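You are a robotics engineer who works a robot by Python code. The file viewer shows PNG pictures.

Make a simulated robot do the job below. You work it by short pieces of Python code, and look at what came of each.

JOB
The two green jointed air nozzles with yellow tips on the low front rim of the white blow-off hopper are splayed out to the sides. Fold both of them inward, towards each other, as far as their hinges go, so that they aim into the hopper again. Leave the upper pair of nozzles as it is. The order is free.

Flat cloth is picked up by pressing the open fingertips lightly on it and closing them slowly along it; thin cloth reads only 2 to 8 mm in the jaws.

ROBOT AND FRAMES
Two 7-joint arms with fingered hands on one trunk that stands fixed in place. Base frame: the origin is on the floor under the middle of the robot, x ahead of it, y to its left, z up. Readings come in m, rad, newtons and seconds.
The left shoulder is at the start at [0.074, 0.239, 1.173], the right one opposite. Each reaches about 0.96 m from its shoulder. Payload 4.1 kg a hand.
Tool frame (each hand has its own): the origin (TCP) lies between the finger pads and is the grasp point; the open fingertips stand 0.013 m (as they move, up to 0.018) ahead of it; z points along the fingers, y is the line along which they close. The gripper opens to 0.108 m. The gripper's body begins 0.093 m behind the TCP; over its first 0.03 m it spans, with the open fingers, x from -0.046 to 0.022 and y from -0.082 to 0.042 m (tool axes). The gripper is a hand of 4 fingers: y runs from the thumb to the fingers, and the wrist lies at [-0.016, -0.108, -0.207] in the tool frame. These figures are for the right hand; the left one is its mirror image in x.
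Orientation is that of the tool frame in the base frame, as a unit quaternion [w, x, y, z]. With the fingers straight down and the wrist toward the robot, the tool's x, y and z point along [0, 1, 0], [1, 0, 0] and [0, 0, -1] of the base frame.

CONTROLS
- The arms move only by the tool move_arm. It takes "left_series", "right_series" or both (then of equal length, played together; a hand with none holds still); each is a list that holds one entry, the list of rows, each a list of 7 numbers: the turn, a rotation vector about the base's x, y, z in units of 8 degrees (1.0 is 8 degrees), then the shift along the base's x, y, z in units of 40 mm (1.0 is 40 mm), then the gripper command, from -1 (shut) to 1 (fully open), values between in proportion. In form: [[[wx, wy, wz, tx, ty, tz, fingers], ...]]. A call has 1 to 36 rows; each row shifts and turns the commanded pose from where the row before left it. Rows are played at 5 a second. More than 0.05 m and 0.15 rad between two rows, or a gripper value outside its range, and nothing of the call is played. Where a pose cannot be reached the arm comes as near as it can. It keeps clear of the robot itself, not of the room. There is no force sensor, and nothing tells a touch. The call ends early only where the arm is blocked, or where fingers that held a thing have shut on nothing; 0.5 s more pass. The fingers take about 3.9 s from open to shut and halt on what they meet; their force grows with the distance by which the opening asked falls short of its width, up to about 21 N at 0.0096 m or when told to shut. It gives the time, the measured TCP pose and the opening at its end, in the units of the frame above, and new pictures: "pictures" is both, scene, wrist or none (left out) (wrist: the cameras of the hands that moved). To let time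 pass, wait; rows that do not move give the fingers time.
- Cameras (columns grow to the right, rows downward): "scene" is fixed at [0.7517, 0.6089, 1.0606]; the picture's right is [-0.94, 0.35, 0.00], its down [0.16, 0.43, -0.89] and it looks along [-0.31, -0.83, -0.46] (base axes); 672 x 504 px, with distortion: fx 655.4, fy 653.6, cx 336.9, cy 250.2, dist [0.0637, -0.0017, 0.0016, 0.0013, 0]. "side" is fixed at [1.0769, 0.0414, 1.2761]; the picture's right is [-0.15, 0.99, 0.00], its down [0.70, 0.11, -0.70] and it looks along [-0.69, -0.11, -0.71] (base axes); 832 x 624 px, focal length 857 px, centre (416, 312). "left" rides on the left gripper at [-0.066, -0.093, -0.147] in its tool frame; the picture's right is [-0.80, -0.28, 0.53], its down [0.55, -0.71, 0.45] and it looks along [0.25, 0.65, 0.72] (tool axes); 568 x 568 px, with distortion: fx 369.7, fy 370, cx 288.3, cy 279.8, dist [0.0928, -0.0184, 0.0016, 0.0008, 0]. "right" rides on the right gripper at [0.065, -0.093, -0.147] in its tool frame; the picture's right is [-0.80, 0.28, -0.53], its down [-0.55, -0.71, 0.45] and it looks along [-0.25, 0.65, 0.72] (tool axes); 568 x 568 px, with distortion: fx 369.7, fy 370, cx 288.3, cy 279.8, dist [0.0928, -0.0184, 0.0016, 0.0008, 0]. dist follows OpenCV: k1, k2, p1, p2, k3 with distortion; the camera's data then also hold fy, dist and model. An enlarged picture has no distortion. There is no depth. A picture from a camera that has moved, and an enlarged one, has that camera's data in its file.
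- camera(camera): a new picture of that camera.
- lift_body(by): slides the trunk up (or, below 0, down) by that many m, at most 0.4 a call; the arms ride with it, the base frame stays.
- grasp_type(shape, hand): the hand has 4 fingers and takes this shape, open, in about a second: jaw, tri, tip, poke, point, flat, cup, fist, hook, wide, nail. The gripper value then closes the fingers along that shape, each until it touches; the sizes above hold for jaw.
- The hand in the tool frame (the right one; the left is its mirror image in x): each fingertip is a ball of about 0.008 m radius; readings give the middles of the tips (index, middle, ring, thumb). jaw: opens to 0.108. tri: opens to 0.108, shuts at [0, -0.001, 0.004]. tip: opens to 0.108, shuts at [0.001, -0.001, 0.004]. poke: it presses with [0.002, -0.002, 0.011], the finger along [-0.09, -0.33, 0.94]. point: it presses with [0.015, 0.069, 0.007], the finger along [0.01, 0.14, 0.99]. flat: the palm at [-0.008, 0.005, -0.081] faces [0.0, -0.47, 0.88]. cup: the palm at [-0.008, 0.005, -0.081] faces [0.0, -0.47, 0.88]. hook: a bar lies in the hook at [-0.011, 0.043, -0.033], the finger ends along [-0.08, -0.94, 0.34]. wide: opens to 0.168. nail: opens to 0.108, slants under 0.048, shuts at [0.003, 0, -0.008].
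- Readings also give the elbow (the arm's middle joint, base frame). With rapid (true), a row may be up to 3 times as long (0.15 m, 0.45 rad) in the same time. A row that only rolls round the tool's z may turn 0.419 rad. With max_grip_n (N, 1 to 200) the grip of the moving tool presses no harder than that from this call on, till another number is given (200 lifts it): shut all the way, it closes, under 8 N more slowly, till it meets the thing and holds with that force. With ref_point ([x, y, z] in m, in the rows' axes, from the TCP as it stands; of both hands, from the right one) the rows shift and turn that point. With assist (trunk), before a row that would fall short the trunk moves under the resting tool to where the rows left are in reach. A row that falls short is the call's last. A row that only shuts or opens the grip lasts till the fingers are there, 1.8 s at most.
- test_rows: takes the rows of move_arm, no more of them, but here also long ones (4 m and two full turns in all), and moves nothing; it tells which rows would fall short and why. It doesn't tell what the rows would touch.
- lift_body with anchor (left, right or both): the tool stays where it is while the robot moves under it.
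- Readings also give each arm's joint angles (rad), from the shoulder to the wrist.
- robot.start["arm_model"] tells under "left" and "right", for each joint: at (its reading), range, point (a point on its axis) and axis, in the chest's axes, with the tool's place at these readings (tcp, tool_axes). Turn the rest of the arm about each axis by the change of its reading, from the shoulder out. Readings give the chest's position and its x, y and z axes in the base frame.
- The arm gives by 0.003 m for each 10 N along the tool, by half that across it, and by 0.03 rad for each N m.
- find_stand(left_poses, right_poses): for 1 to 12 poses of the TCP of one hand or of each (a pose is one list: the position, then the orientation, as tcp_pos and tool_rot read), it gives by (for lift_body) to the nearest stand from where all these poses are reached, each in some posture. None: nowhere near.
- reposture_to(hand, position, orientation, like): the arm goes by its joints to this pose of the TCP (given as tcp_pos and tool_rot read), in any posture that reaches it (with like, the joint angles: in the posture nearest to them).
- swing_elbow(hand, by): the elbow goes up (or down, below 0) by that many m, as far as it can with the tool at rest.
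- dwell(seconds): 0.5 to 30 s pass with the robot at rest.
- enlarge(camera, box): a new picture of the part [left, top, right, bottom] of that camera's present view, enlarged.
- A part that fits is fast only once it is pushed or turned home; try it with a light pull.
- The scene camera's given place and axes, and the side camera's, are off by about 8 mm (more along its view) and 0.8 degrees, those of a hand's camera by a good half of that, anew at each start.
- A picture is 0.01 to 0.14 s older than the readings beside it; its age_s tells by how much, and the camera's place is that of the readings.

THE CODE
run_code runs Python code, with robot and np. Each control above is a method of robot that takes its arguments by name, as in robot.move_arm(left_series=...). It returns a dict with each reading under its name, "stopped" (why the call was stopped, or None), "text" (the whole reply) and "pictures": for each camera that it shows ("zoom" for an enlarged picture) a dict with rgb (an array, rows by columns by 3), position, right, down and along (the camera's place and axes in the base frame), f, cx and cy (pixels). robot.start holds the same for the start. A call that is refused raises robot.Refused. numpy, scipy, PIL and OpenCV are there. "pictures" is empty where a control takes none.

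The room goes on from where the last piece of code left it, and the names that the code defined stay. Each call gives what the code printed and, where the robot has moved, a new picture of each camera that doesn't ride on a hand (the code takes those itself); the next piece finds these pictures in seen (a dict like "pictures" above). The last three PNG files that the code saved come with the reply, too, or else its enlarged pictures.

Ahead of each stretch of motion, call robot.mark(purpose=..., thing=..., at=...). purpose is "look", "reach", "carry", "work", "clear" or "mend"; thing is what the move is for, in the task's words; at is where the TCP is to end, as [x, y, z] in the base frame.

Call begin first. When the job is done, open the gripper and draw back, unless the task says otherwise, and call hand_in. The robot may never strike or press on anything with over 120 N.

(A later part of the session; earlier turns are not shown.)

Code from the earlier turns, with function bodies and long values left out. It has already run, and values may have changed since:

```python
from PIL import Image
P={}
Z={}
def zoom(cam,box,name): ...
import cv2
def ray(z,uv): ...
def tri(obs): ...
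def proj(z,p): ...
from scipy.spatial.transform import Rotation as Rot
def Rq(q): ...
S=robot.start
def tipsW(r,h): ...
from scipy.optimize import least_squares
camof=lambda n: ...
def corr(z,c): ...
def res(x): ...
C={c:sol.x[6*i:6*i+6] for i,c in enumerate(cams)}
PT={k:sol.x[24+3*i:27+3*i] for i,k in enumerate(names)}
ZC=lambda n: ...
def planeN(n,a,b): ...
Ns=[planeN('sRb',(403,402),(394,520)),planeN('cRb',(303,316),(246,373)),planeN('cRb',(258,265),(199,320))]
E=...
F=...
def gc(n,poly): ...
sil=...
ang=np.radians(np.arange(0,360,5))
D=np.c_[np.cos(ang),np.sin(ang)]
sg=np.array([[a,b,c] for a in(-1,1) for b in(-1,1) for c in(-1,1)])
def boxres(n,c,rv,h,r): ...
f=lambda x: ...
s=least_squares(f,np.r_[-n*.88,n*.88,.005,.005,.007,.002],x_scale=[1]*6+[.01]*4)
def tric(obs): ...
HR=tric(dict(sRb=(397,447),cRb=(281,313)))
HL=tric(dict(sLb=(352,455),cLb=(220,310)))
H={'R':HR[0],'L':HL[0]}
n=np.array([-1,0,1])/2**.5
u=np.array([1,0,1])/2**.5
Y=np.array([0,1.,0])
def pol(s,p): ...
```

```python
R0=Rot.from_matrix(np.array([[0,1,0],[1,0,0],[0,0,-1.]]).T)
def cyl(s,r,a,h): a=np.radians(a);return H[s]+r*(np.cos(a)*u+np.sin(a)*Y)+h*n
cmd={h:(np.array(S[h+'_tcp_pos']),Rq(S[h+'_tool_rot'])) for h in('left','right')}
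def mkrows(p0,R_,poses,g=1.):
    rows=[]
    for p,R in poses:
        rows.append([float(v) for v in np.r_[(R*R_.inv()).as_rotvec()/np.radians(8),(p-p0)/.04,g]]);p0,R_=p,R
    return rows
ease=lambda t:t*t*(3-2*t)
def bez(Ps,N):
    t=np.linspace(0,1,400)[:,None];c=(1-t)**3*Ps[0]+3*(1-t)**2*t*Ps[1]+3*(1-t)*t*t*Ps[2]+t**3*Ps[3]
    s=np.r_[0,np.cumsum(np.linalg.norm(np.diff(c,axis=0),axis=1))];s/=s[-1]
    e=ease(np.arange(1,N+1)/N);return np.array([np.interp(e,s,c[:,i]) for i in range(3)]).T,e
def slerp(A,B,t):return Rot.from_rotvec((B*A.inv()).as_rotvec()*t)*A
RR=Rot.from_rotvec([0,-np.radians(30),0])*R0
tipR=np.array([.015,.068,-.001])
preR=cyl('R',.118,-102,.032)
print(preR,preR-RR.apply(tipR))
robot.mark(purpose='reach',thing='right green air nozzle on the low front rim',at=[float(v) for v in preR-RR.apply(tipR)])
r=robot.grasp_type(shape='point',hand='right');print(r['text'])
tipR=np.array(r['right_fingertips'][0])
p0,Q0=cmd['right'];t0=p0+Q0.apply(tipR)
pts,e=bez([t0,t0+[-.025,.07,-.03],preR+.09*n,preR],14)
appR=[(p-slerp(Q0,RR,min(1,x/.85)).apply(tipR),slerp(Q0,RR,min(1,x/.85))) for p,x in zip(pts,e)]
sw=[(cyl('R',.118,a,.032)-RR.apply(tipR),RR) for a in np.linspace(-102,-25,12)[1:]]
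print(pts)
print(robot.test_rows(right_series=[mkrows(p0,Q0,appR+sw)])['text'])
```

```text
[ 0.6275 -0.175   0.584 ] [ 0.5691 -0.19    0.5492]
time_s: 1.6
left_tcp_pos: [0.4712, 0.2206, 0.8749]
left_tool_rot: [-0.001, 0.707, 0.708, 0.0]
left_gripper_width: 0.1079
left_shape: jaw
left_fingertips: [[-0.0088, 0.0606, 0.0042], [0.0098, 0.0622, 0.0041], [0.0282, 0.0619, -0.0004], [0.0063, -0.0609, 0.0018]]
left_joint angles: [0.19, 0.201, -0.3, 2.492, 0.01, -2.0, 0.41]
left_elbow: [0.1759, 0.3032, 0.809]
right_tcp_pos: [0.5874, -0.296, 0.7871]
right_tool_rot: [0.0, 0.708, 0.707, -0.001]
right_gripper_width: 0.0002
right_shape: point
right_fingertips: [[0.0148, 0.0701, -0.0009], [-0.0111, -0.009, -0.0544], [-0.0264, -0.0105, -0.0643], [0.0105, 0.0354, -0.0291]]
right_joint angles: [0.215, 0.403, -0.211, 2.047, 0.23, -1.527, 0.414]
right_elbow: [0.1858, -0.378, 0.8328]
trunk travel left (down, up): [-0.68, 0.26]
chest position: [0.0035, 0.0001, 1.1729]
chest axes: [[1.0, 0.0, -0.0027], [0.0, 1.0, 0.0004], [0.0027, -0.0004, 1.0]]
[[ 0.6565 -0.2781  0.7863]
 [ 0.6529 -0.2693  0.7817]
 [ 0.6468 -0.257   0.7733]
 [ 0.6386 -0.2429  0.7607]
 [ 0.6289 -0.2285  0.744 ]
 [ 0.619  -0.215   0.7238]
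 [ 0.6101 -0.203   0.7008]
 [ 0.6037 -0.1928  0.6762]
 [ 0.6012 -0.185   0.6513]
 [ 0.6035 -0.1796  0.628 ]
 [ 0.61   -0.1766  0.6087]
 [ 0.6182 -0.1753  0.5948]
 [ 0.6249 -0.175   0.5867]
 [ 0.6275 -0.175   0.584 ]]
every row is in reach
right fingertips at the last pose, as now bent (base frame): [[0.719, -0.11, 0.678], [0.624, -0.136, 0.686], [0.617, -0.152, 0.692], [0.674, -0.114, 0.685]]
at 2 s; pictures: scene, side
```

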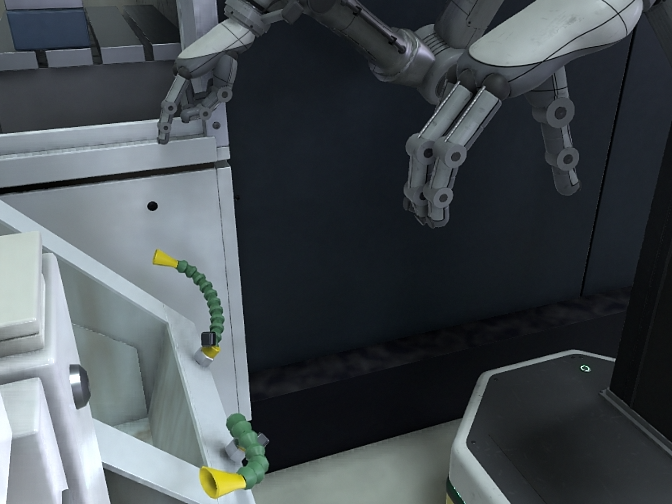

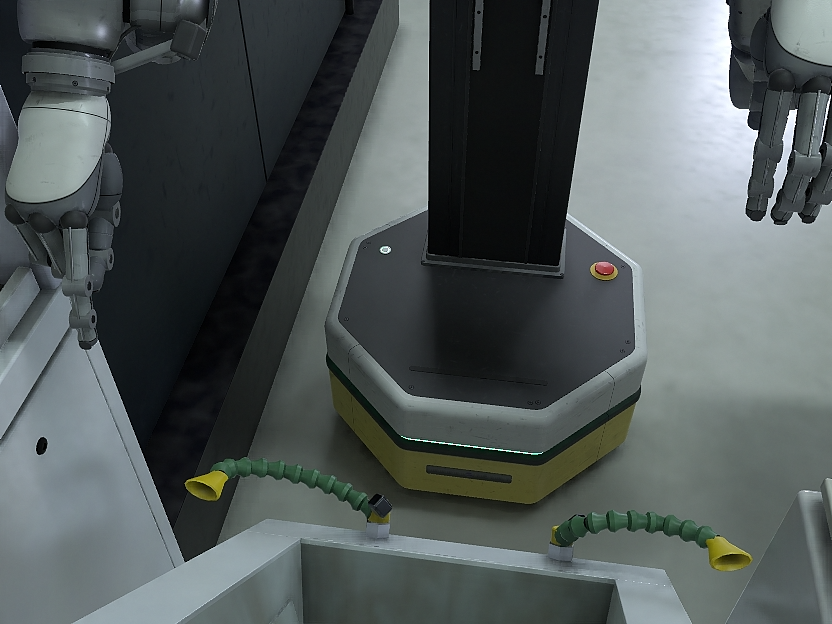

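```python
def go(h,poses,g=1.,**k):
    r=robot.move_arm(**{h+'_series':[mkrows(*cmd[h],poses,g)]},**k)
    cmd[h]=poses[-1]
    s=h[0].upper();t=tipsW(r,h)[0]
    print('stopped',r['stopped'],'t',r['time_s'])
    print('pos err',np.array(r[h+'_tcp_pos'])-cmd[h][0],'rot err',(Rq(r[h+'_tool_rot'])*cmd[h][1].inv()).as_rotvec())
    print('index(tool)',r[h+'_fingertips'][0],'world',t,'pol',pol(s,t),'elbow',r[h+'_elbow'],r[h+'_joint angles'],r['chest position'])
    if r['stopped']:print(r['text'])
    return r
robot.mark(purpose='reach',thing='right green air nozzle on the low front rim',at=[float(v) for v in appR[-1][0]])
r=go('right',appR)
def snap(cam,box,name):
    z=robot.enlarge(camera=cam,box=box)['pictures']['zoom'];Z[name]=z;Image.fromarray(z['rgb']).save(name+'.png')
snap('side',[150,380,450,605],'s1');snap('scene',[110,200,330,380],'c1');snap('right',[130,120,430,420],'r1')
```

```text
stopped stopped in row 1 (right hand): the arm was blocked; the commanded pose is now the measured one t 2.6
pos err [ 0.0205 -0.1021  0.2383] rot err [-0.001   0.525  -0.0018]
index(tool) [0.0157, 0.0682, -0.0008] world [ 0.6559 -0.2763  0.7872] pol [  0.2576 -57.2766   0.1555] elbow [0.1886, -0.423, 0.8564] [0.227, 0.539, -0.328, 2.058, 0.286, -1.473, 0.571] [0.0033, 0.0011, 1.1725]
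time_s: 2.6
left_tcp_pos: [0.4716, 0.2205, 0.8745]
left_tool_rot: [-0.001, 0.707, 0.708, 0.0]
left_gripper_width: 0.1079
left_shape: jaw
left_fingertips: [[-0.0088, 0.0606, 0.0042], [0.0098, 0.0622, 0.0041], [0.0282, 0.0619, -0.0004], [0.0063, -0.0609, 0.0018]]
left_joint angles: [0.19, 0.201, -0.304, 2.491, 0.01, -2.0, 0.41]
left_elbow: [0.1773, 0.2994, 0.8057]
right_tcp_pos: [0.5877, -0.2919, 0.7865]
right_tool_rot: [0.0, 0.708, 0.707, -0.001]
right_gripper_width: 0.1037
right_shape: point
right_fingertips: [[0.0157, 0.0682, -0.0008], [-0.011, -0.0082, -0.0591], [-0.0268, -0.0104, -0.0686], [0.0104, 0.0336, -0.0297]]
right_joint angles: [0.227, 0.539, -0.328, 2.058, 0.286, -1.473, 0.571]
right_elbow: [0.1886, -0.423, 0.8564]
right joints allow a turn about the tool's z of: [1.745, -4.014]
trunk travel left (down, up): [-0.68, 0.26]
chest position: [0.0033, 0.0011, 1.1725]
chest axes: [[1.0, -0.0001, -0.0027], [0.0001, 1.0, -0.0006], [0.0027, 0.0006, 1.0]]
stopped in row 1 (right hand): the arm was blocked; the commanded pose is now the measured one
at 3 s; pictures: scene, side, s1.png, c1.png, r1.png
```

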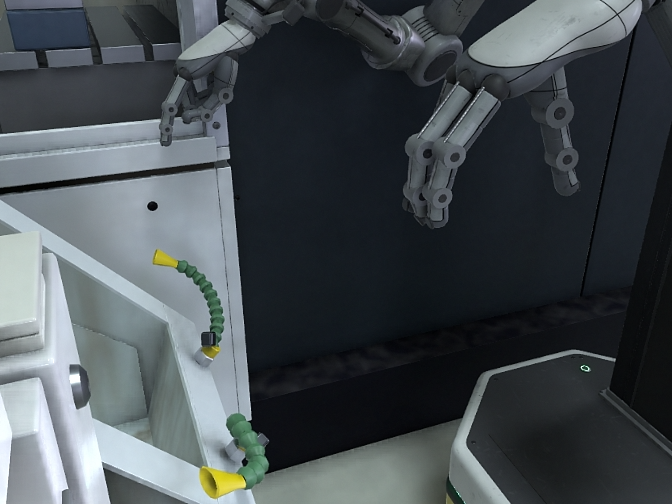

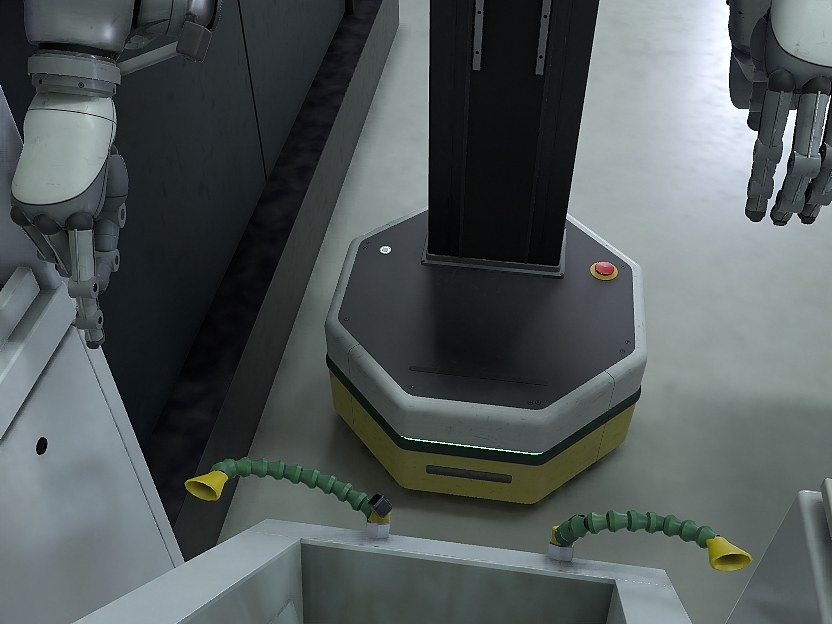

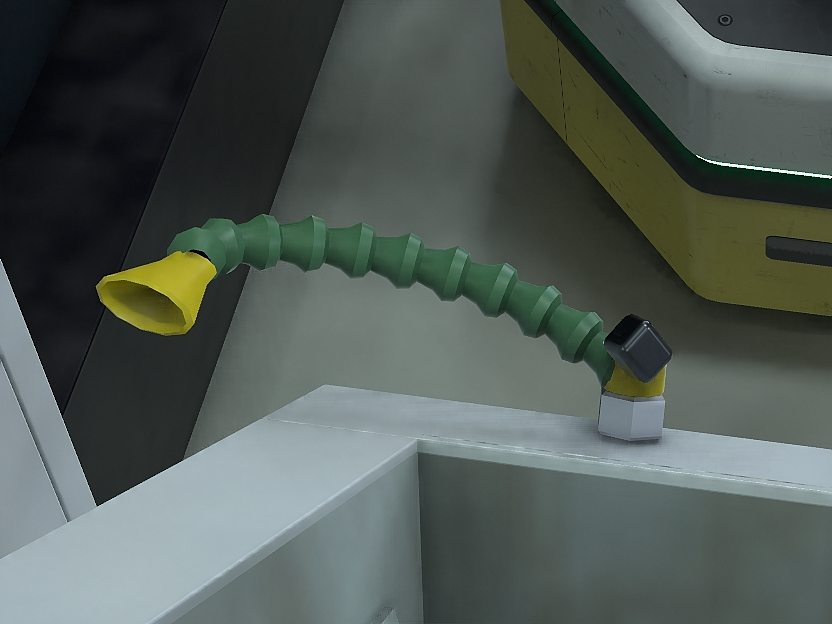

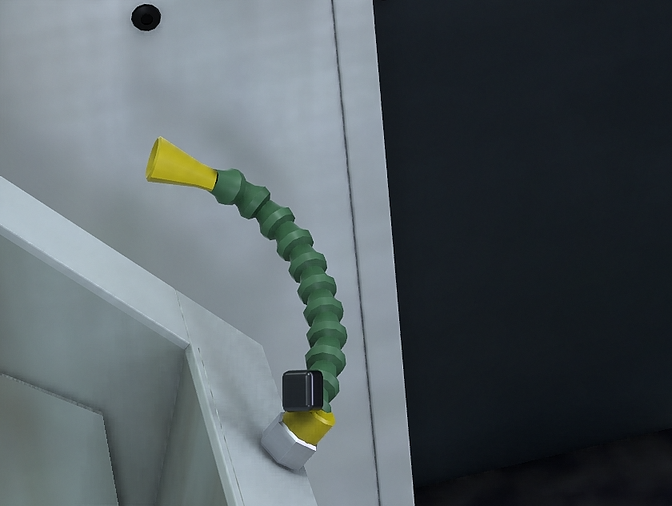

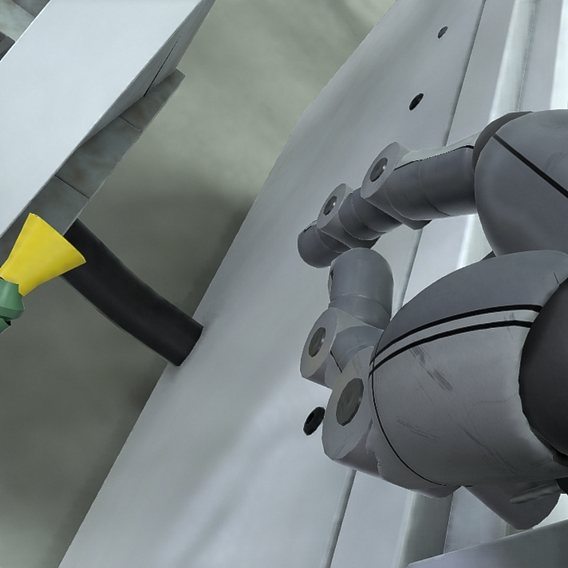

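```python
cmd['right']=(np.array(r['right_tcp_pos']),Rq(r['right_tool_rot']))
def bright(n_,g=.5):Image.fromarray(np.clip((Z[n_]['rgb']/255.)**g*255,0,255).astype('uint8')).save(n_+'.png')
snap('scene',[300,0,560,195],'c2');bright('c2')
Z['s2']=robot.camera(camera='side')['pictures']['side'];bright('s2')
Z['c3']=robot.camera(camera='scene')['pictures']['scene'];bright('c3')
print(proj(ZC('c2'),r['right_elbow']))
```

```text
[324.7702 118.7393]
at 3 s; pictures: c2.png, s2.png, c3.png
```

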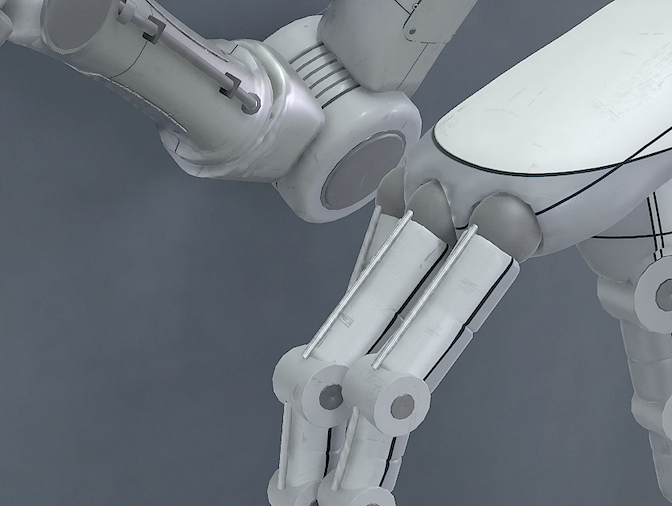

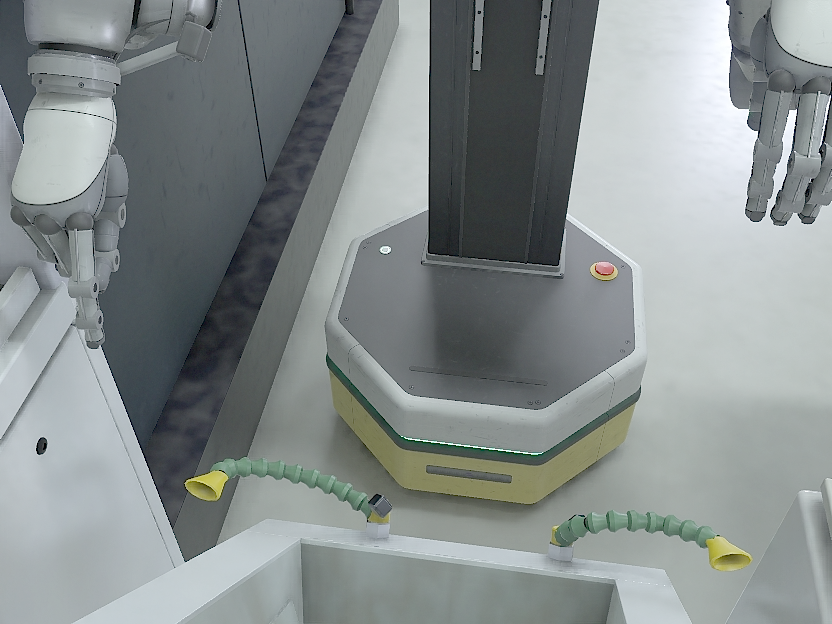

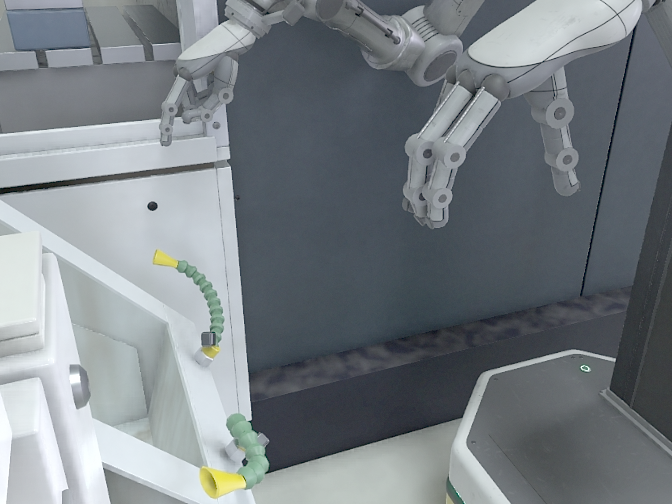

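```python
print('wall seam foot',tric(dict(s2=(266,180),c3=(582,296))))
AM=S['arm_model']
def fk(h,q,rd=None):
    rd=rd or S;m=AM[h];pts=np.array(m['point'],float);ax=np.array(m['axis'],float);tcp=np.array(m['tcp'],float);T=np.array(m['tool_axes'],float)
    for i in range(7):
        R=Rot.from_rotvec(ax[i]/np.linalg.norm(ax[i])*(q[i]-m['at'][i]));o=pts[i].copy()
        if i<6: pts[i+1:]=R.apply(pts[i+1:]-o)+o;ax[i+1:]=R.apply(ax[i+1:])
        tcp=R.apply(tcp-o)+o;T=R.apply(T)
    A=np.array(rd['chest axes']);c=np.array(rd['chest position'])
    return tcp@A+c,Rot.from_matrix((T@A).T),pts@A+c,ax@A
qn=np.array(r['right_joint angles']);o=fk('right',qn,r);print(o[0],o[2],o[3])
def ik(h,p,R,q0,j,val):
    def f(q):
        t,Q,_,_=fk(h,q);return np.r_[t-p,(Q*R.inv()).as_rotvec()*.3,(q[j]-val)*.1]
    s=least_squares(f,q0);return s.x,np.abs(s.fun).max()
for name,(p,R) in dict(now=cmd['right'],mid=appR[6],pre=appR[-1],end=(cyl('R',.118,-46,.032)-RR.apply(tipR),RR)).items():
    print(name);q=qn.copy()
    for v in np.arange(-.4,1.7,.2):
        q,e_=ik('right',p,R,q,6,v);print('  ',q.round(2),round(e_,4),fk('right',q)[2][3].round(3))
```

```text
wall seam foot (array([-0.3332, -0.497 ,  0.1974]), [0.001, 0.001])
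[ 0.5848 -0.2913  0.7876] [[ 0.07   -0.1641  1.1729]
 [ 0.0748 -0.2376  1.1736]
 [ 0.1001 -0.2958  1.0778]
 [ 0.1882 -0.4209  0.8555]
 [ 0.2851 -0.3732  0.8778]
 [ 0.4766 -0.3073  0.9946]
 [ 0.5097 -0.3074  0.9506]] [[-0.0001 -0.955   0.2965]
 [-0.9743 -0.0666 -0.215 ]
 [ 0.2186 -0.5067 -0.8339]
 [ 0.2633 -0.7922  0.5505]
 [ 0.7279  0.5376  0.4256]
 [ 0.4313 -0.8415  0.3255]
 [ 0.6016 -0.0007 -0.7988]]
now
   [ 0.43 -0.3   0.44  1.96 -0.21 -1.59 -0.4 ] 0.0 [ 0.239 -0.125  0.845]
   [ 0.33 -0.15  0.25  1.97 -0.1  -1.61 -0.2 ] 0.0 [ 0.219 -0.181  0.822]
   [ 0.26  0.02  0.08  1.99  0.01 -1.6   0.  ] 0.0 [ 0.203 -0.242  0.811]
   [ 0.23  0.2  -0.07  2.01  0.11 -1.58  0.2 ] 0.0 [ 0.193 -0.306  0.814]
   [ 0.22  0.38 -0.21  2.03  0.21 -1.53  0.4 ] 0.0 [ 0.189 -0.369  0.831]
   [ 0.24  0.57 -0.35  2.05  0.3  -1.46  0.6 ] 0.0 [ 0.192 -0.429  0.861]
   [ 0.29  0.75 -0.52  2.07  0.36 -1.37  0.8 ] 0.0 [ 0.202 -0.482  0.904]
   [ 0.37  0.93 -0.71  2.08  0.41 -1.26  1.  ] 0.0 [ 0.218 -0.523  0.958]
   [ 0.52  1.08 -0.95  2.09  0.42 -1.15  1.2 ] 0.0 [ 0.241 -0.549  1.016]
   [ 0.71  1.18 -1.24  2.09  0.4  -1.04  1.4 ] 0.0 [ 0.266 -0.56   1.075]
   [ 0.95  1.24 -1.56  2.09  0.36 -0.93  1.6 ] 0.0 [ 0.292 -0.557  1.129]
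mid
   [-0.08 -0.43  0.15  1.96 -0.09 -0.88 -0.4 ] 0.0 [ 0.076 -0.084  0.822]
   [-0.12 -0.3   0.01  1.94 -0.13 -0.87 -0.2 ] 0.0 [ 0.06  -0.128  0.806]
   [-0.14 -0.16 -0.11  1.93 -0.18 -0.86  0.  ] 0.0 [ 0.05  -0.174  0.795]
   [-0.15 -0.03 -0.21  1.93 -0.22 -0.85  0.2 ] 0.0 [ 0.046 -0.222  0.79 ]
   [-0.13  0.11 -0.32  1.92 -0.26 -0.86  0.4 ] 0.0 [ 0.047 -0.27   0.791]
   [-0.11  0.24 -0.43  1.91 -0.3  -0.87  0.6 ] 0.0 [ 0.056 -0.319  0.798]
   [-0.07  0.38 -0.54  1.91 -0.34 -0.89  0.8 ] 0.0 [ 0.07  -0.366  0.811]
   [-0.01  0.51 -0.66  1.9  -0.37 -0.91  1.  ] 0.0 [ 0.092 -0.409  0.83 ]
   [ 0.07  0.64 -0.8   1.9  -0.39 -0.95  1.2 ] 0.0 [ 0.119 -0.448  0.854]
   [ 0.17  0.75 -0.97  1.91 -0.4  -0.98  1.4 ] 0.0 [ 0.153 -0.48   0.885]
   [ 0.31  0.86 -1.17  1.91 -0.41 -1.03  1.6 ] 0.0 [ 0.192 -0.503  0.92 ]
pre
   [-0.1  -0.29  0.08  1.45  0.09 -0.18 -0.4 ] 0.0 [ 0.066 -0.133  0.804]
   [-0.11 -0.26  0.04  1.41 -0.07 -0.14 -0.2 ] 0.0 [ 0.065 -0.141  0.802]
   [-0.11 -0.24  0.02  1.37 -0.25 -0.1  -0.  ] 0.0 [ 0.064 -0.148  0.8  ]
   [-0.11 -0.23  0.01  1.34 -0.43 -0.07  0.2 ] 0.0 [ 0.063 -0.154  0.799]
   [-0.11 -0.22  0.01  1.3  -0.62 -0.03  0.4 ] 0.0 [ 0.063 -0.157  0.798]
   [-0.11 -0.22  0.04  1.27 -0.83  0.    0.6 ] 0.0 [ 0.064 -0.159  0.798]
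   [-0.1  -0.23  0.09  1.24 -1.05  0.05  0.8 ] 0.0 [ 0.066 -0.156  0.798]
   [-0.09 -0.28  0.23  1.22 -1.35  0.15  1.  ] 0.0 [ 0.071 -0.139  0.802]
   [-0.08 -0.3   0.3   1.23 -1.57  0.21  1.18] 0.004 [ 0.073 -0.134  0.804]
   [-0.11 -0.15  0.08  1.25 -1.57  0.06  1.39] 0.008 [ 0.061 -0.184  0.793]
   [-0.1   0.01 -0.14  1.24 -1.57 -0.1   1.61] 0.0075 [ 0.061 -0.24   0.789]
end
   [ 0.09 -0.43  0.22  1.49 -0.07 -0.35 -0.4 ] 0.0 [ 0.129 -0.085  0.826]
   [ 0.07 -0.37  0.13  1.46 -0.19 -0.32 -0.2 ] 0.0 [ 0.124 -0.102  0.818]
   [ 0.05 -0.32  0.06  1.43 -0.32 -0.3  -0.  ] 0.0 [ 0.12  -0.12   0.811]
   [ 0.04 -0.26 -0.    1.41 -0.45 -0.29  0.2 ] 0.0 [ 0.117 -0.138  0.805]
   [ 0.04 -0.21 -0.06  1.38 -0.58 -0.29  0.4 ] 0.0 [ 0.115 -0.158  0.8  ]
   [ 0.04 -0.14 -0.13  1.36 -0.69 -0.29  0.6 ] 0.0 [ 0.115 -0.179  0.796]
   [ 0.04 -0.07 -0.2   1.35 -0.8  -0.32  0.8 ] 0.0 [ 0.116 -0.204  0.793]
   [ 0.05  0.02 -0.3   1.34 -0.88 -0.36  1.  ] 0.0 [ 0.12  -0.235  0.792]
   [ 0.08  0.12 -0.42  1.33 -0.93 -0.43  1.2 ] 0.0 [ 0.13  -0.272  0.795]
   [ 0.13  0.25 -0.59  1.33 -0.93 -0.52  1.4 ] 0.0 [ 0.148 -0.315  0.804]
   [ 0.21  0.39 -0.79  1.34 -0.89 -0.65  1.6 ] 0.0 [ 0.178 -0.359  0.824]
at 3 s; pictures: none, as the robot has not moved
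```

```python
def swivel(h,pts):
    s_,e_,w=pts[1],pts[3],pts[5];a=(w-s_)/np.linalg.norm(w-s_);d=np.array([0,0,-1.]);d=d-a*(d@a);d/=np.linalg.norm(d)
    o=np.cross(a,d);o*=np.sign(o[1])*(1 if h=='left' else -1);return np.arctan2((e_-s_)@o,(e_-s_)@d)
def iks(h,p,R,q0,sv):
    rg=np.array(AM[h]['range'])
    def f(q):
        t,Q,pts,_=fk(h,q);return np.r_[t-p,(Q*R.inv()).as_rotvec()*.3,(swivel(h,pts)-sv)*.1]
    s=least_squares(f,np.clip(q0,rg[:,0]+1e-3,rg[:,1]-1e-3),bounds=(rg[:,0],rg[:,1]),max_nfev=30);return s.x,np.abs(s.fun).max()
def gap(q):
    _,_,pts,ax=fk('right',q);a=ax[3];return pts[3][1]-abs(a[1])*.057-.05*np.sqrt(1-a[1]**2)+.497
print('now gap',gap(qn),'swivel',np.degrees(swivel('right',fk('right',qn)[2])),'start',np.degrees(swivel('right',fk('right',S['right_joint angles'])[2])),np.degrees(swivel('left',fk('left',S['left_joint angles'])[2])))
def ori(tilt,roll):return Rot.from_rotvec(n*np.radians(roll))*Rot.from_rotvec([0,-np.radians(tilt),0])*R0
for tilt,roll in((15,0),(15,-20),(20,-35)):
  for a in(-102,-46):
    R=ori(tilt,roll);p=cyl('R',.118,a,.032)-R.apply(tipR);q=np.array([-.1,.1,-.3,1.6,-.5,-.6,.6]);print(tilt,roll,a)
    for sv in(10,30,50,70,90):
        q,e_=iks('right',p,R,q,np.radians(sv));print('   ',sv,q.round(2),round(e_,4),fk('right',q)[2][3].round(3),round(gap(q),3))
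t=robot.test_rows(right_series=[[[0,0,0,0,.5,0,1]]]);print({k:v for k,v in t.items()})
```

```text
now gap -0.0002066488691321311 swivel 34.52773781771796 start 24.403267808595515 11.382986336669493
15 0 -102
    10 [-0.05  0.14 -0.42  1.49 -0.46 -0.6   0.74] 0.0 [ 0.079 -0.278  0.791] 0.146
    30 [ 0.03  0.35 -0.67  1.49 -0.52 -0.68  1.12] 0.0 [ 0.109 -0.351  0.808] 0.07
    50 [ 0.17  0.54 -0.96  1.49 -0.54 -0.77  1.47] 0.0 [ 0.156 -0.409  0.839] 0.017
    70 [ 0.36  0.67 -1.28  1.5  -0.51 -0.87  1.78] 0.0 [ 0.217 -0.445  0.882] -0.005
    90 [ 0.6   0.74 -1.65  1.52 -0.45 -0.96  2.08] 0.0 [ 0.284 -0.453  0.931] -0.018
15 0 -46
    10 [ 0.14  0.11 -0.43  1.54 -0.34 -0.82  0.66] 0.0 [ 0.154 -0.267  0.799] 0.156
    30 [ 0.22  0.33 -0.68  1.54 -0.32 -0.87  0.99] 0.0 [ 0.184 -0.34   0.82 ] 0.081
    50 [ 0.36  0.52 -0.96  1.56 -0.29 -0.92  1.32] 0.0 [ 0.229 -0.397  0.859] 0.031
    70 [ 0.55  0.66 -1.28  1.57 -0.25 -0.96  1.64] 0.0 [ 0.284 -0.431  0.913] 0.011
    90 [ 0.79  0.73 -1.64  1.59 -0.21 -0.99  1.96] 0.0 [ 0.341 -0.437  0.974] -0.004
15 -20 -102
    10 [-0.05  0.14 -0.47  1.46 -0.57 -0.64  1.21] 0.0 [ 0.08  -0.277  0.791] 0.146
    30 [ 0.05  0.35 -0.73  1.47 -0.59 -0.74  1.56] 0.0 [ 0.114 -0.348  0.807] 0.073
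    50 [ 0.2   0.52 -1.02  1.48 -0.55 -0.85  1.87] 0.0 [ 0.165 -0.403  0.838] 0.025
    70 [ 0.4   0.65 -1.35  1.5  -0.49 -0.95  2.16] 0.0 [ 0.228 -0.435  0.88 ] 0.008
    90 [ 0.63  0.7  -1.71  1.52 -0.4  -1.05  2.45] 0.0 [ 0.296 -0.439  0.928] -0.006
15 -20 -46
    10 [ 0.14  0.11 -0.47  1.51 -0.42 -0.85  1.09] 0.0 [ 0.154 -0.263  0.799] 0.159
    30 [ 0.24  0.32 -0.73  1.52 -0.38 -0.92  1.41] 0.0 [ 0.188 -0.334  0.819] 0.087
    50 [ 0.38  0.5  -1.01  1.54 -0.32 -0.99  1.71] 0.0 [ 0.235 -0.389  0.858] 0.04
    70 [ 0.58  0.63 -1.33  1.56 -0.25 -1.03  2.02] 0.0 [ 0.292 -0.42   0.911] 0.025
    90 [ 0.81  0.69 -1.68  1.58 -0.18 -1.07  2.32] 0.0 [ 0.35  -0.423  0.972] 0.009
20 -35 -102
    10 [-0.03  0.14 -0.53  1.36 -0.85 -0.65  1.76] 0.0 [ 0.084 -0.275  0.791] 0.148
    30 [ 0.08  0.33 -0.81  1.38 -0.77 -0.81  2.02] 0.0 [ 0.123 -0.34   0.806] 0.082
    50 [ 0.23  0.49 -1.11  1.41 -0.66 -0.95  2.27] 0.0 [ 0.178 -0.389  0.835] 0.042
    70 [ 0.44  0.59 -1.44  1.43 -0.53 -1.08  2.52] 0.0 [ 0.243 -0.414  0.875] 0.032
    90 [ 0.67  0.62 -1.8   1.46 -0.39 -1.19  2.78] 0.0 [ 0.309 -0.411  0.92 ] 0.018
20 -35 -46
    10 [ 0.14  0.09 -0.53  1.43 -0.63 -0.84  1.55] 0.0 [ 0.153 -0.256  0.798] 0.165
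    30 [ 0.25  0.29 -0.8   1.45 -0.55 -0.96  1.83] 0.0 [ 0.192 -0.323  0.817] 0.099
    50 [ 0.4   0.46 -1.09  1.48 -0.44 -1.06  2.1 ] 0.0 [ 0.243 -0.373  0.855] 0.059
    70 [ 0.6   0.57 -1.41  1.51 -0.32 -1.14  2.37] 0.0 [ 0.301 -0.399  0.905] 0.047
    90 [ 0.83  0.61 -1.75  1.53 -0.19 -1.19  2.65] 0.0 [ 0.36  -0.397  0.963] 0.033
{'stopped': None, 'text': 'every row is in reach\nright fingertips at the last pose, as now bent (base frame): [[0.654, -0.257, 0.787], [0.578, -0.284, 0.846], [0.576, -0.3, 0.855], [0.62, -0.261, 0.817]]', 'every row is in reach': '', 'right fingertips at the last pose, as now bent (base frame)': [[0.654, -0.257, 0.787], [0.578, -0.284, 0.846], [0.576, -0.3, 0.855], [0.62, -0.261, 0.817]], 'pictures': {}}
at 3 s; pictures: scene, side
```

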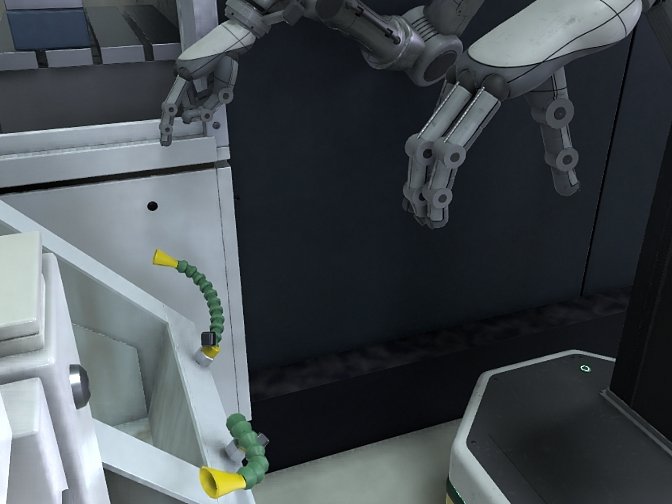

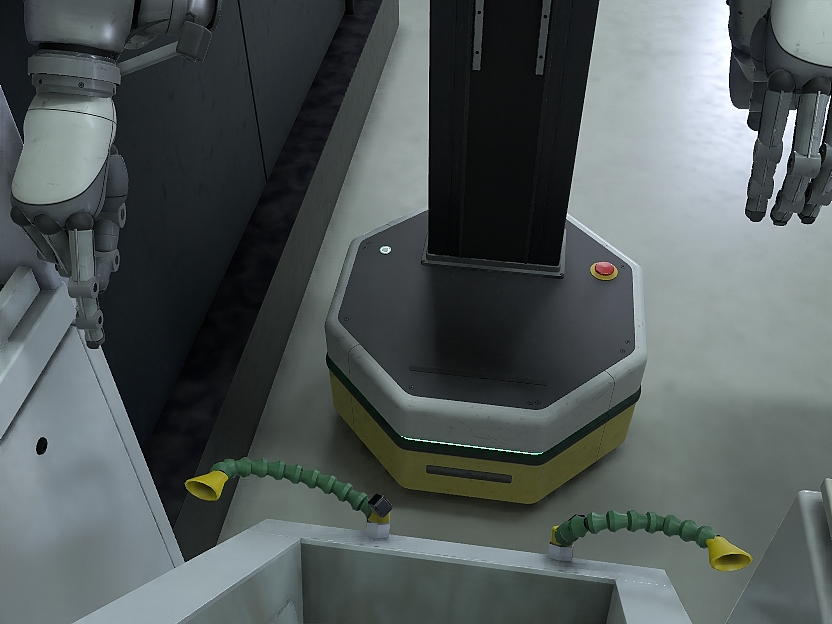

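```python
tipR=np.array(r['right_fingertips'][0])
RR=ori(17,-30)
soR=cyl('R',.116,-105,.078)
pS=soR-RR.apply(tipR)
q=np.array([0,.3,-.8,1.5,-.7,-.8,1.8])
for sv in (10,25,40,55,70,90):
    q,e_=iks('right',pS,RR,q,np.radians(sv));print(sv,q.round(2),e_.round(4),gap(q).round(3))
qS,_=iks('right',pS,RR,np.array([0,.3,-.8,1.5,-.7,-.8,1.8]),np.radians(22))
noz=np.array([PT[k] for k in PT if k[:2]=='Rb' or k in('Rmouth','Rtipbase')])
for t in np.linspace(0,1,11):
    q=qn+(qS-qn)*t;p,R,pts,_=fk('right',q);tp=p+R.apply(tipR)
    box=p+R.apply([[-.051,.044,-.02],[-.051,-.056,-.14],[-.051,.044,-.14],[-.051,-.03,-.05]])
    print(round(t,1),tp,'to nozzle',np.linalg.norm(noz-tp,axis=1).min().round(3),'hand ymin',box[:,1].min().round(3),'wrist',pts[5],'gap',gap(q).round(3))
```

```text
10 [-0.13  0.17 -0.55  1.6  -0.67 -0.74  1.47] 0.0 0.134
25 [-0.04  0.34 -0.73  1.61 -0.66 -0.84  1.71] 0.0 0.076
40 [ 0.07  0.48 -0.94  1.62 -0.63 -0.94  1.93] 0.0 0.032
55 [ 0.22  0.6  -1.17  1.64 -0.57 -1.04  2.14] 0.0 0.006
70 [ 0.39  0.68 -1.42  1.65 -0.5  -1.14  2.35] 0.0 0.0
90 [ 0.66  0.72 -1.79  1.68 -0.39 -1.24  2.64] 0.0 -0.014
0.0 [ 0.6533 -0.2762  0.7884] to nozzle 0.16 hand ymin -0.343 wrist [ 0.4769 -0.3081  0.9946] gap -0.0
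0.1 [ 0.6572 -0.2797  0.767 ] to nozzle 0.143 hand ymin -0.347 wrist [ 0.4732 -0.2991  0.968 ] gap 0.008
0.2 [ 0.6586 -0.2812  0.7464] to nozzle 0.128 hand ymin -0.348 wrist [ 0.4676 -0.289   0.9415] gap 0.016
0.3 [ 0.6577 -0.28    0.7267] to nozzle 0.114 hand ymin -0.347 wrist [ 0.46   -0.2776  0.9153] gap 0.024
0.4 [ 0.6545 -0.2758  0.7081] to nozzle 0.101 hand ymin -0.342 wrist [ 0.4506 -0.2652  0.8897] gap 0.032
0.5 [ 0.6493 -0.2682  0.6905] to nozzle 0.089 hand ymin -0.334 wrist [ 0.4394 -0.2516  0.8646] gap 0.041
0.6 [ 0.642  -0.2568  0.6738] to nozzle 0.073 hand ymin -0.323 wrist [ 0.4263 -0.237   0.8403] gap 0.05
0.7 [ 0.6327 -0.2415  0.6578] to nozzle 0.057 hand ymin -0.309 wrist [ 0.4115 -0.2214  0.8168] gap 0.059
0.8 [ 0.6213 -0.2221  0.6424] to nozzle 0.044 hand ymin -0.292 wrist [ 0.3948 -0.205   0.7943] gap 0.068
0.9 [ 0.6074 -0.1988  0.6274] to nozzle 0.041 hand ymin -0.273 wrist [ 0.3765 -0.1877  0.7728] gap 0.077
1.0 [ 0.5911 -0.1716  0.6127] to nozzle 0.048 hand ymin -0.251 wrist [ 0.3564 -0.1697  0.7526] gap 0.086
at 3 s; pictures: none, as the robot has not moved
```

```python
print('ledge top corner',tric(dict(s2=(63,288),cFR=(387,367))),'rail',tric(dict(s2=(30,266),cFR=(317,267))),'ledge low',tric(dict(s2=(76,321),cFR=(392,484))))
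for roll,rr,sv in((-30,.10,10),(-30,.10,35),(-20,.10,10),(-20,.10,22),(-20,.10,35),(-15,.10,25)):
    R_=ori(17,roll);pS=cyl('R',rr,-109,.078)-R_.apply(tipR)
    qS,_=iks('right',pS,R_,np.array([0,.3,-.8,1.5,-.7,-.8,1.8]),np.radians(sv));o=[]
    for t in np.linspace(0,1,11):
        p,R,pts,_=fk('right',qn+(qS-qn)*t)
        box=p+R.apply([[-.051,.044,-.02],[-.051,-.056,-.14],[-.051,.044,-.14],[-.051,-.03,-.05]]);o.append((box[:,1].min(),box[0,2]))
    print(roll,rr,sv,'gaps',[gap(iks('right',pS,R_,qS,np.radians(v))[0]).round(3) for v in(40,55,70)]);print(np.array(o).T.round(3))
```

```text
ledge top corner (array([ 0.577 , -0.3477,  0.7613]), [0.0031, 0.0031]) rail (array([ 0.5916, -0.3596,  0.7941]), [0.0001, 0.0001]) ledge low (array([ 0.5794, -0.3462,  0.7234]), [0.0035, 0.0035])
-30 0.1 10 gaps [np.float64(0.038), np.float64(0.016), np.float64(0.008)]
[[-0.343 -0.347 -0.347 -0.345 -0.338 -0.329 -0.316 -0.3   -0.281 -0.259 -0.234]
 [ 0.808  0.782  0.758  0.735  0.712  0.691  0.671  0.652  0.633  0.616  0.6  ]]
-30 0.1 35 gaps [np.float64(0.038), np.float64(0.016), np.float64(0.008)]
[[-0.343 -0.343 -0.341 -0.336 -0.328 -0.317 -0.305 -0.29  -0.273 -0.254 -0.234]
 [ 0.808  0.784  0.761  0.739  0.718  0.698  0.678  0.658  0.639  0.619  0.6  ]]
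-20 0.1 10 gaps [np.float64(0.034), np.float64(0.009), np.float64(0.003)]
[[-0.343 -0.346 -0.345 -0.342 -0.336 -0.326 -0.313 -0.298 -0.279 -0.257 -0.232]
 [ 0.808  0.784  0.76   0.738  0.716  0.695  0.676  0.657  0.64   0.623  0.607]]
-20 0.1 22 gaps [np.float64(0.034), np.float64(0.009), np.float64(0.003)]
[[-0.343 -0.345 -0.345 -0.341 -0.334 -0.324 -0.311 -0.295 -0.277 -0.256 -0.232]
 [ 0.808  0.784  0.761  0.74   0.719  0.699  0.679  0.66   0.642  0.624  0.607]]
-20 0.1 35 gaps [np.float64(0.034), np.float64(0.009), np.float64(0.003)]
[[-0.343 -0.343 -0.341 -0.336 -0.328 -0.317 -0.304 -0.289 -0.272 -0.253 -0.232]
 [ 0.808  0.785  0.763  0.743  0.722  0.703  0.683  0.664  0.645  0.626  0.607]]
-15 0.1 25 gaps [np.float64(0.032), np.float64(0.006), np.float64(0.0)]
[[-0.343 -0.345 -0.343 -0.339 -0.332 -0.322 -0.309 -0.293 -0.274 -0.253 -0.23 ]
 [ 0.808  0.785  0.763  0.742  0.722  0.702  0.683  0.664  0.646  0.628  0.61 ]]
at 3 s; pictures: none, as the robot has not moved
```

```python
RR=ori(17,-30);rR=.105
R1=ori(6,-10);p1=np.array([.615,-.195,.755])-R1.apply(tipR)
q1,e1=iks('right',p1,R1,qn,np.radians(28))
pS=cyl('R',rR,-107,.078)-RR.apply(tipR)
qS,e2=iks('right',pS,RR,np.array([0,.3,-.8,1.5,-.7,-.8,1.8]),np.radians(25));print(q1,e1,qS,e2)
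for a,b in((qn,q1),(q1,qS)):
  for t in np.linspace(0,1,6):
    q=a+(b-a)*t;p,R,pts,_=fk('right',q);tp=p+R.apply(tipR)
    box=p+R.apply([[-.051,.044,-.02],[-.051,-.056,-.14],[-.051,.044,-.14],[-.051,-.03,-.05]])
    print(round(t,1),tp,'to nozzle',np.linalg.norm(noz-tp,axis=1).min().round(3),'hand ymin',box[:,1].min().round(3),'wrist',pts[5],'cam',p+R.apply([.065,-.093,-.147]),'gap',gap(q).round(3))
```

```text
[ 0.0935  0.4055 -0.5217  2.0966 -0.0471 -1.3449  0.8545] 3.726742359155821e-09 [-0.0238  0.3356 -0.7691  1.6003 -0.6717 -0.8636  1.7389] 2.839395385478838e-14
0.0 [ 0.6533 -0.2762  0.7884] to nozzle 0.16 hand ymin -0.343 wrist [ 0.4769 -0.3081  0.9946] cam [ 0.4921 -0.2269  0.9347] gap -0.0
0.2 [ 0.6468 -0.2615  0.7782] to nozzle 0.146 hand ymin -0.33 wrist [ 0.466  -0.2916  0.9807] cam [ 0.4846 -0.2099  0.9225] gap 0.009
0.4 [ 0.6397 -0.2459  0.7697] to nozzle 0.136 hand ymin -0.316 wrist [ 0.4541 -0.275   0.968 ] cam [ 0.4762 -0.1928  0.9119] gap 0.018
0.6 [ 0.632  -0.2296  0.763 ] to nozzle 0.13 hand ymin -0.302 wrist [ 0.4415 -0.2584  0.9566] cam [ 0.4669 -0.1755  0.9029] gap 0.028
0.8 [ 0.6238 -0.2126  0.7581] to nozzle 0.127 hand ymin -0.288 wrist [ 0.4282 -0.2417  0.9465] cam [ 0.4567 -0.1581  0.8955] gap 0.037
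1.0 [ 0.615 -0.195  0.755] to nozzle 0.127 hand ymin -0.273 wrist [ 0.4142 -0.2251  0.9378] cam [ 0.4458 -0.1407  0.89  ] gap 0.047
0.0 [ 0.615 -0.195  0.755] to nozzle 0.127 hand ymin -0.273 wrist [ 0.4142 -0.2251  0.9378] cam [ 0.4458 -0.1407  0.89  ] gap 0.047
0.2 [ 0.6212 -0.2003  0.7262] to nozzle 0.099 hand ymin -0.276 wrist [ 0.4115 -0.2127  0.9009] cam [ 0.4545 -0.1311  0.8574] gap 0.053
0.4 [ 0.6219 -0.2002  0.6982] to nozzle 0.075 hand ymin -0.274 wrist [ 0.4044 -0.1995  0.8636] cam [ 0.4562 -0.1207  0.8248] gap 0.059
0.6 [ 0.6172 -0.1936  0.6705] to nozzle 0.058 hand ymin -0.267 wrist [ 0.3928 -0.1858  0.8261] cam [ 0.4507 -0.1088  0.7924] gap 0.065
0.8 [ 0.6069 -0.1801  0.6421] to nozzle 0.045 hand ymin -0.255 wrist [ 0.3766 -0.1719  0.7888] cam [ 0.4379 -0.0954  0.7606] gap 0.071
1.0 [ 0.5906 -0.16    0.6122] to nozzle 0.046 hand ymin -0.24 wrist [ 0.3559 -0.1581  0.7521] cam [ 0.4181 -0.0805  0.7293] gap 0.077
at 3 s; pictures: none, as the robot has not moved
```

```python
fl=lambda v:[float(x) for x in v]
def quat(R):x,y,z,w=R.as_quat();return fl([w,x,y,z])
def rep(h,p,R,q):
    r=robot.reposture_to(hand=h,position=fl(p),orientation=quat(R),like=fl(q));cmd[h]=(p,R)
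    print(r['stopped'],r['time_s'],np.array(r[h+'_tcp_pos'])-p,r[h+'_joint angles'],r[h+'_elbow'],r['chest position'],pol(h[0].upper(),tipsW(r,h)[0]));return r
robot.mark(purpose='mend',thing='right elbow off the wall',at=fl(p1))
r=rep('right',p1,R1,q1)
if not r['stopped'] and r['right_elbow'][1]>-.40:
    robot.mark(purpose='reach',thing='right green air nozzle on the low front rim',at=fl(cyl('R',rR,-103,.031)-RR.apply(tipR)))
    r=rep('right',pS,RR,qS)
print(r['text'])
snap('side',[150,380,450,605],'s1');snap('scene',[110,200,330,380],'c1');snap('right',[80,70,430,420],'r1')
```

```text
None 3.7 [ 0.0009  0.0005 -0.0005] [0.093, 0.403, -0.522, 2.098, -0.052, -1.347, 0.85] [0.1327, -0.3732, 0.8169] [0.0033, -0.0008, 1.1722] [  0.1601 -57.5652   0.1613]
None 5.7 [ 0.0004 -0.0001 -0.0002] [-0.002, 0.37, -0.813, 1.609, -0.66, -0.89, 1.782] [0.0944, -0.3574, 0.8082] [0.0017, 0.0009, 1.1732] [   0.1052 -108.049     0.0776]
time_s: 5.7
left_tcp_pos: [0.4717, 0.2213, 0.8756]
left_tool_rot: [-0.001, 0.707, 0.708, 0.0]
left_gripper_width: 0.1079
left_shape: jaw
left_fingertips: [[-0.0088, 0.0606, 0.0042], [0.0098, 0.0622, 0.0041], [0.0282, 0.0619, -0.0004], [0.0063, -0.0609, 0.0018]]
left_joint angles: [0.192, 0.201, -0.302, 2.491, 0.01, -2.002, 0.412]
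left_elbow: [0.1757, 0.3001, 0.8081]
right_tcp_pos: [0.5262, -0.1434, 0.5915]
right_tool_rot: [-0.008, 0.823, 0.529, 0.207]
right_gripper_width: 0.1037
right_shape: point
right_fingertips: [[0.015, 0.0664, -0.0002], [-0.0112, -0.0086, -0.0605], [-0.0268, -0.0104, -0.0686], [0.0111, 0.0335, -0.0295]]
right_joint angles: [-0.002, 0.37, -0.813, 1.609, -0.66, -0.89, 1.782]
right_elbow: [0.0944, -0.3574, 0.8082]
trunk travel left (down, up): [-0.68, 0.26]
chest position: [0.0017, 0.0009, 1.1732]
chest axes: [[1.0, 0.0, -0.0023], [0.0, 1.0, 0.0], [0.0023, 0.0, 1.0]]
at 6 s; pictures: scene, side, s1.png, c1.png, r1.png
```

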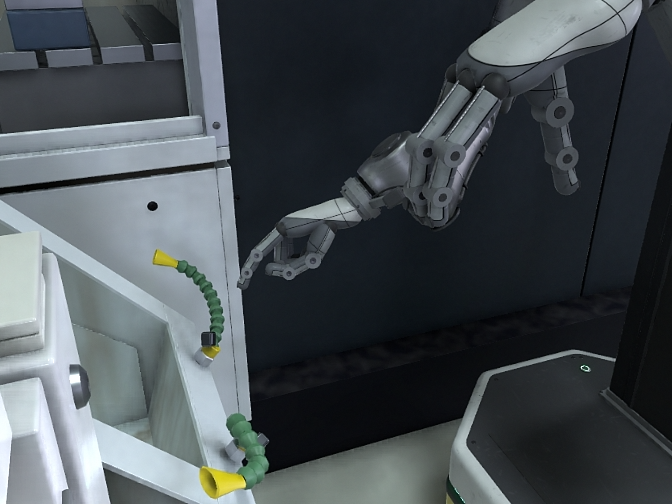

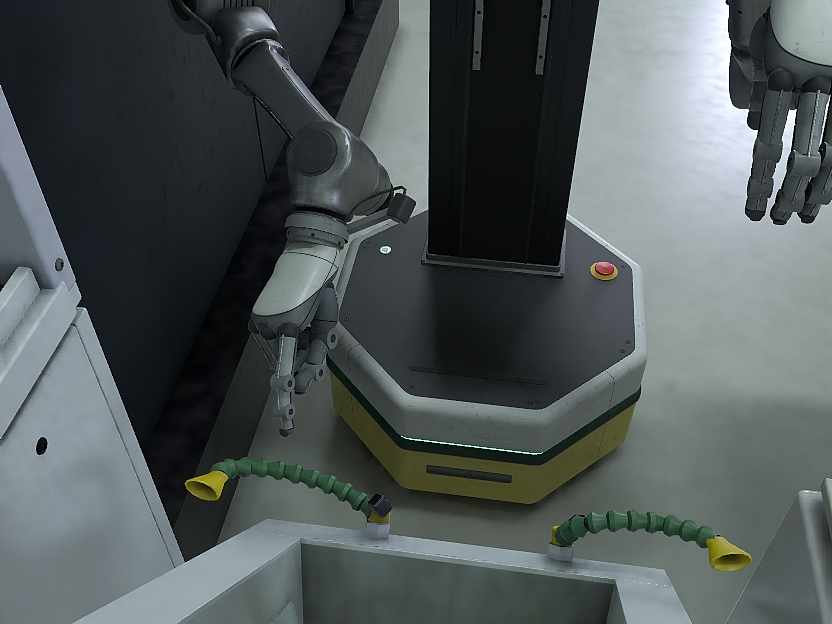

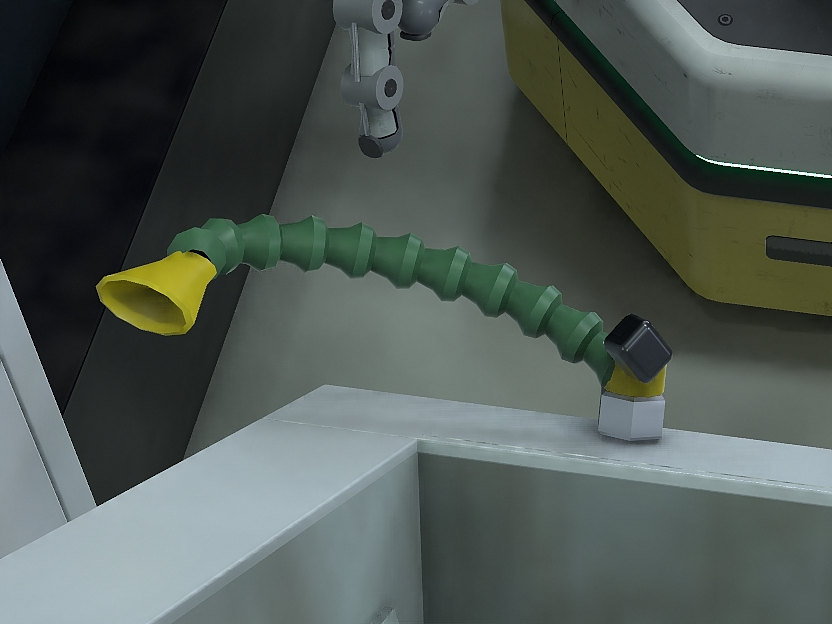

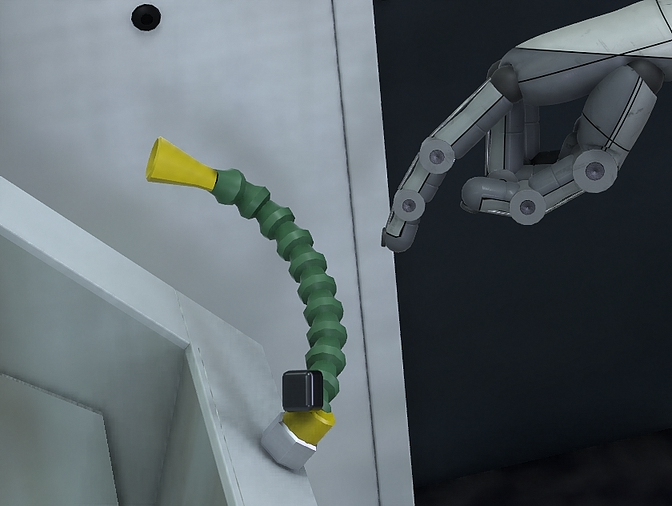

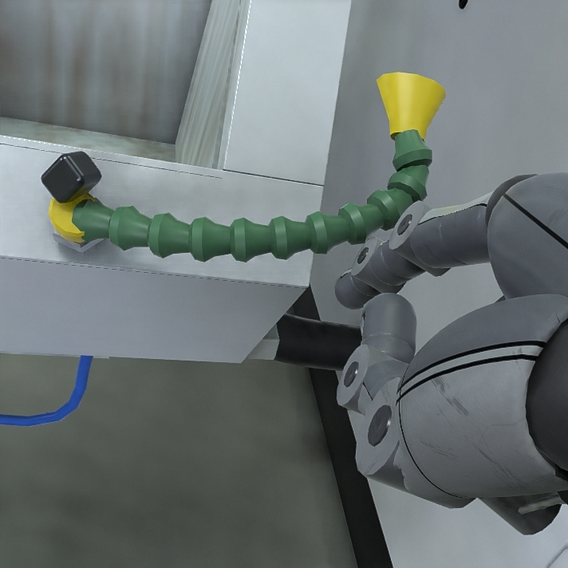

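```python
def grab(cam,box,name):Z[name]=robot.enlarge(camera=cam,box=box)['pictures']['zoom']
def ycent(n_,near=None):
    hsv=cv2.cvtColor(Z[n_]['rgb'],cv2.COLOR_RGB2HSV);m=((hsv[...,0]>20)&(hsv[...,0]<38)&(hsv[...,1]>110)&(hsv[...,2]>125)).astype('uint8')
    m=cv2.morphologyEx(m,cv2.MORPH_CLOSE,np.ones((5,5),'uint8'))
    m2=((hsv[...,0]>20)&(hsv[...,0]<38)&(hsv[...,1]>110)&(hsv[...,2]>45)).astype('uint8')
    N,lab=cv2.connectedComponents(m2);k=np.argmax([0]+[m[lab==i].sum() for i in range(1,N)])
    hull=cv2.convexHull(np.argwhere(lab==k)[:,::-1].astype('int32'));M=cv2.moments(hull);return np.array([M['m10'],M['m01']])/M['m00']
BOX={'R':[160,430,420,624],'L':[510,430,770,624]}
grab('side',BOX['R'],'sT');grab('scene',[110,200,330,380],'cT');YC={'R':tric(dict(sT=ycent('sT'),cT=ycent('cT')))[0]}
grab('side',BOX['L'],'sT');YC['L']=tric(dict(sT=ycent('sT'),cL=ycent('cL')))[0];print(YC)
def turned(s,p,a):return H[s]+Rot.from_rotvec(n*np.radians(a)*(1 if s=='R' else -1)).apply(p-H[s])
def angle(s):
    grab('side',BOX[s],'sT');c=ycent('sT');z=ZC('sT')
    o=least_squares(lambda a:proj(z,turned(s,YC[s],a[0]))-c,[30.]);print(s,'folded by %.2f deg'%o.x[0],'px res',o.fun,c);return o.x[0]
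angle('R');angle('L')
tipR=np.array([.015,.067,-.0005]);R17=RR;RR=ori(27,-30);hT=.033
poses=[]
for t in ease(np.arange(1,5)/4):
    R=slerp(R17,RR,t);poses.append((cyl('R',rR,-107.5+1.5*t*t,.078+(hT-.078)*t)-R.apply(tipR),R))
r=go('right',poses)
def arc(s,rad,a0,a1,N,R,tip):return [(cyl(s,rad,a0+(a1-a0)*t,hT)-R.apply(tip),R) for t in ease(np.arange(1,N+1)/N)]
if not r['stopped'] and r['right_elbow'][1]>-.41:
    poses=arc('R',rR,-106,-51,12,RR,tipR)
    robot.mark(purpose='work',thing='fold the right green air nozzle inward',at=fl(poses[-1][0]))
    r=go('right',poses)
angle('R')
snap('side',[180,399,480,624],'s1');snap('scene',[60,200,280,380],'c1');snap('right',[80,70,430,420],'r1')
```

```text
{'R': array([ 0.6864, -0.2015,  0.6475]), 'L': array([0.6997, 0.2244, 0.6646])}
R folded by 0.74 deg px res [ 0.6807 -0.224 ] [152.6586 180.3007]
L folded by 0.00 deg px res [-0.446  -1.2326] [691.6441 403.4989]
stopped None t 6.8
pos err [-0.0003  0.0008  0.0002] rot err [-0.0015 -0.0004  0.0042]
index(tool) [0.015, 0.0664, -0.0002] world [ 0.6231 -0.1591  0.5814] pol [   0.1038 -106.5199    0.0333] elbow [0.1156, -0.3164, 0.799] [0.054, 0.258, -0.77, 1.257, -1.073, -0.773, 2.143] [0.002, 0.001, 1.1732]
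stopped None t 9.5
pos err [-0.0011 -0.0007  0.0001] rot err [0.0008 0.001  0.0021]
index(tool) [0.0145, 0.0672, -0.0013] world [ 0.6894 -0.1425  0.6494] pol [  0.1057 -51.6885   0.0345] elbow [0.1624, -0.2973, 0.8059] [0.176, 0.223, -0.735, 1.344, -0.843, -0.853, 1.883] [0.0022, 0.001, 1.1732]
R folded by 48.49 deg px res [-1.7161  7.3933] [414.8109 292.799 ]
at 10 s; pictures: scene, side, s1.png, c1.png, r1.png
```

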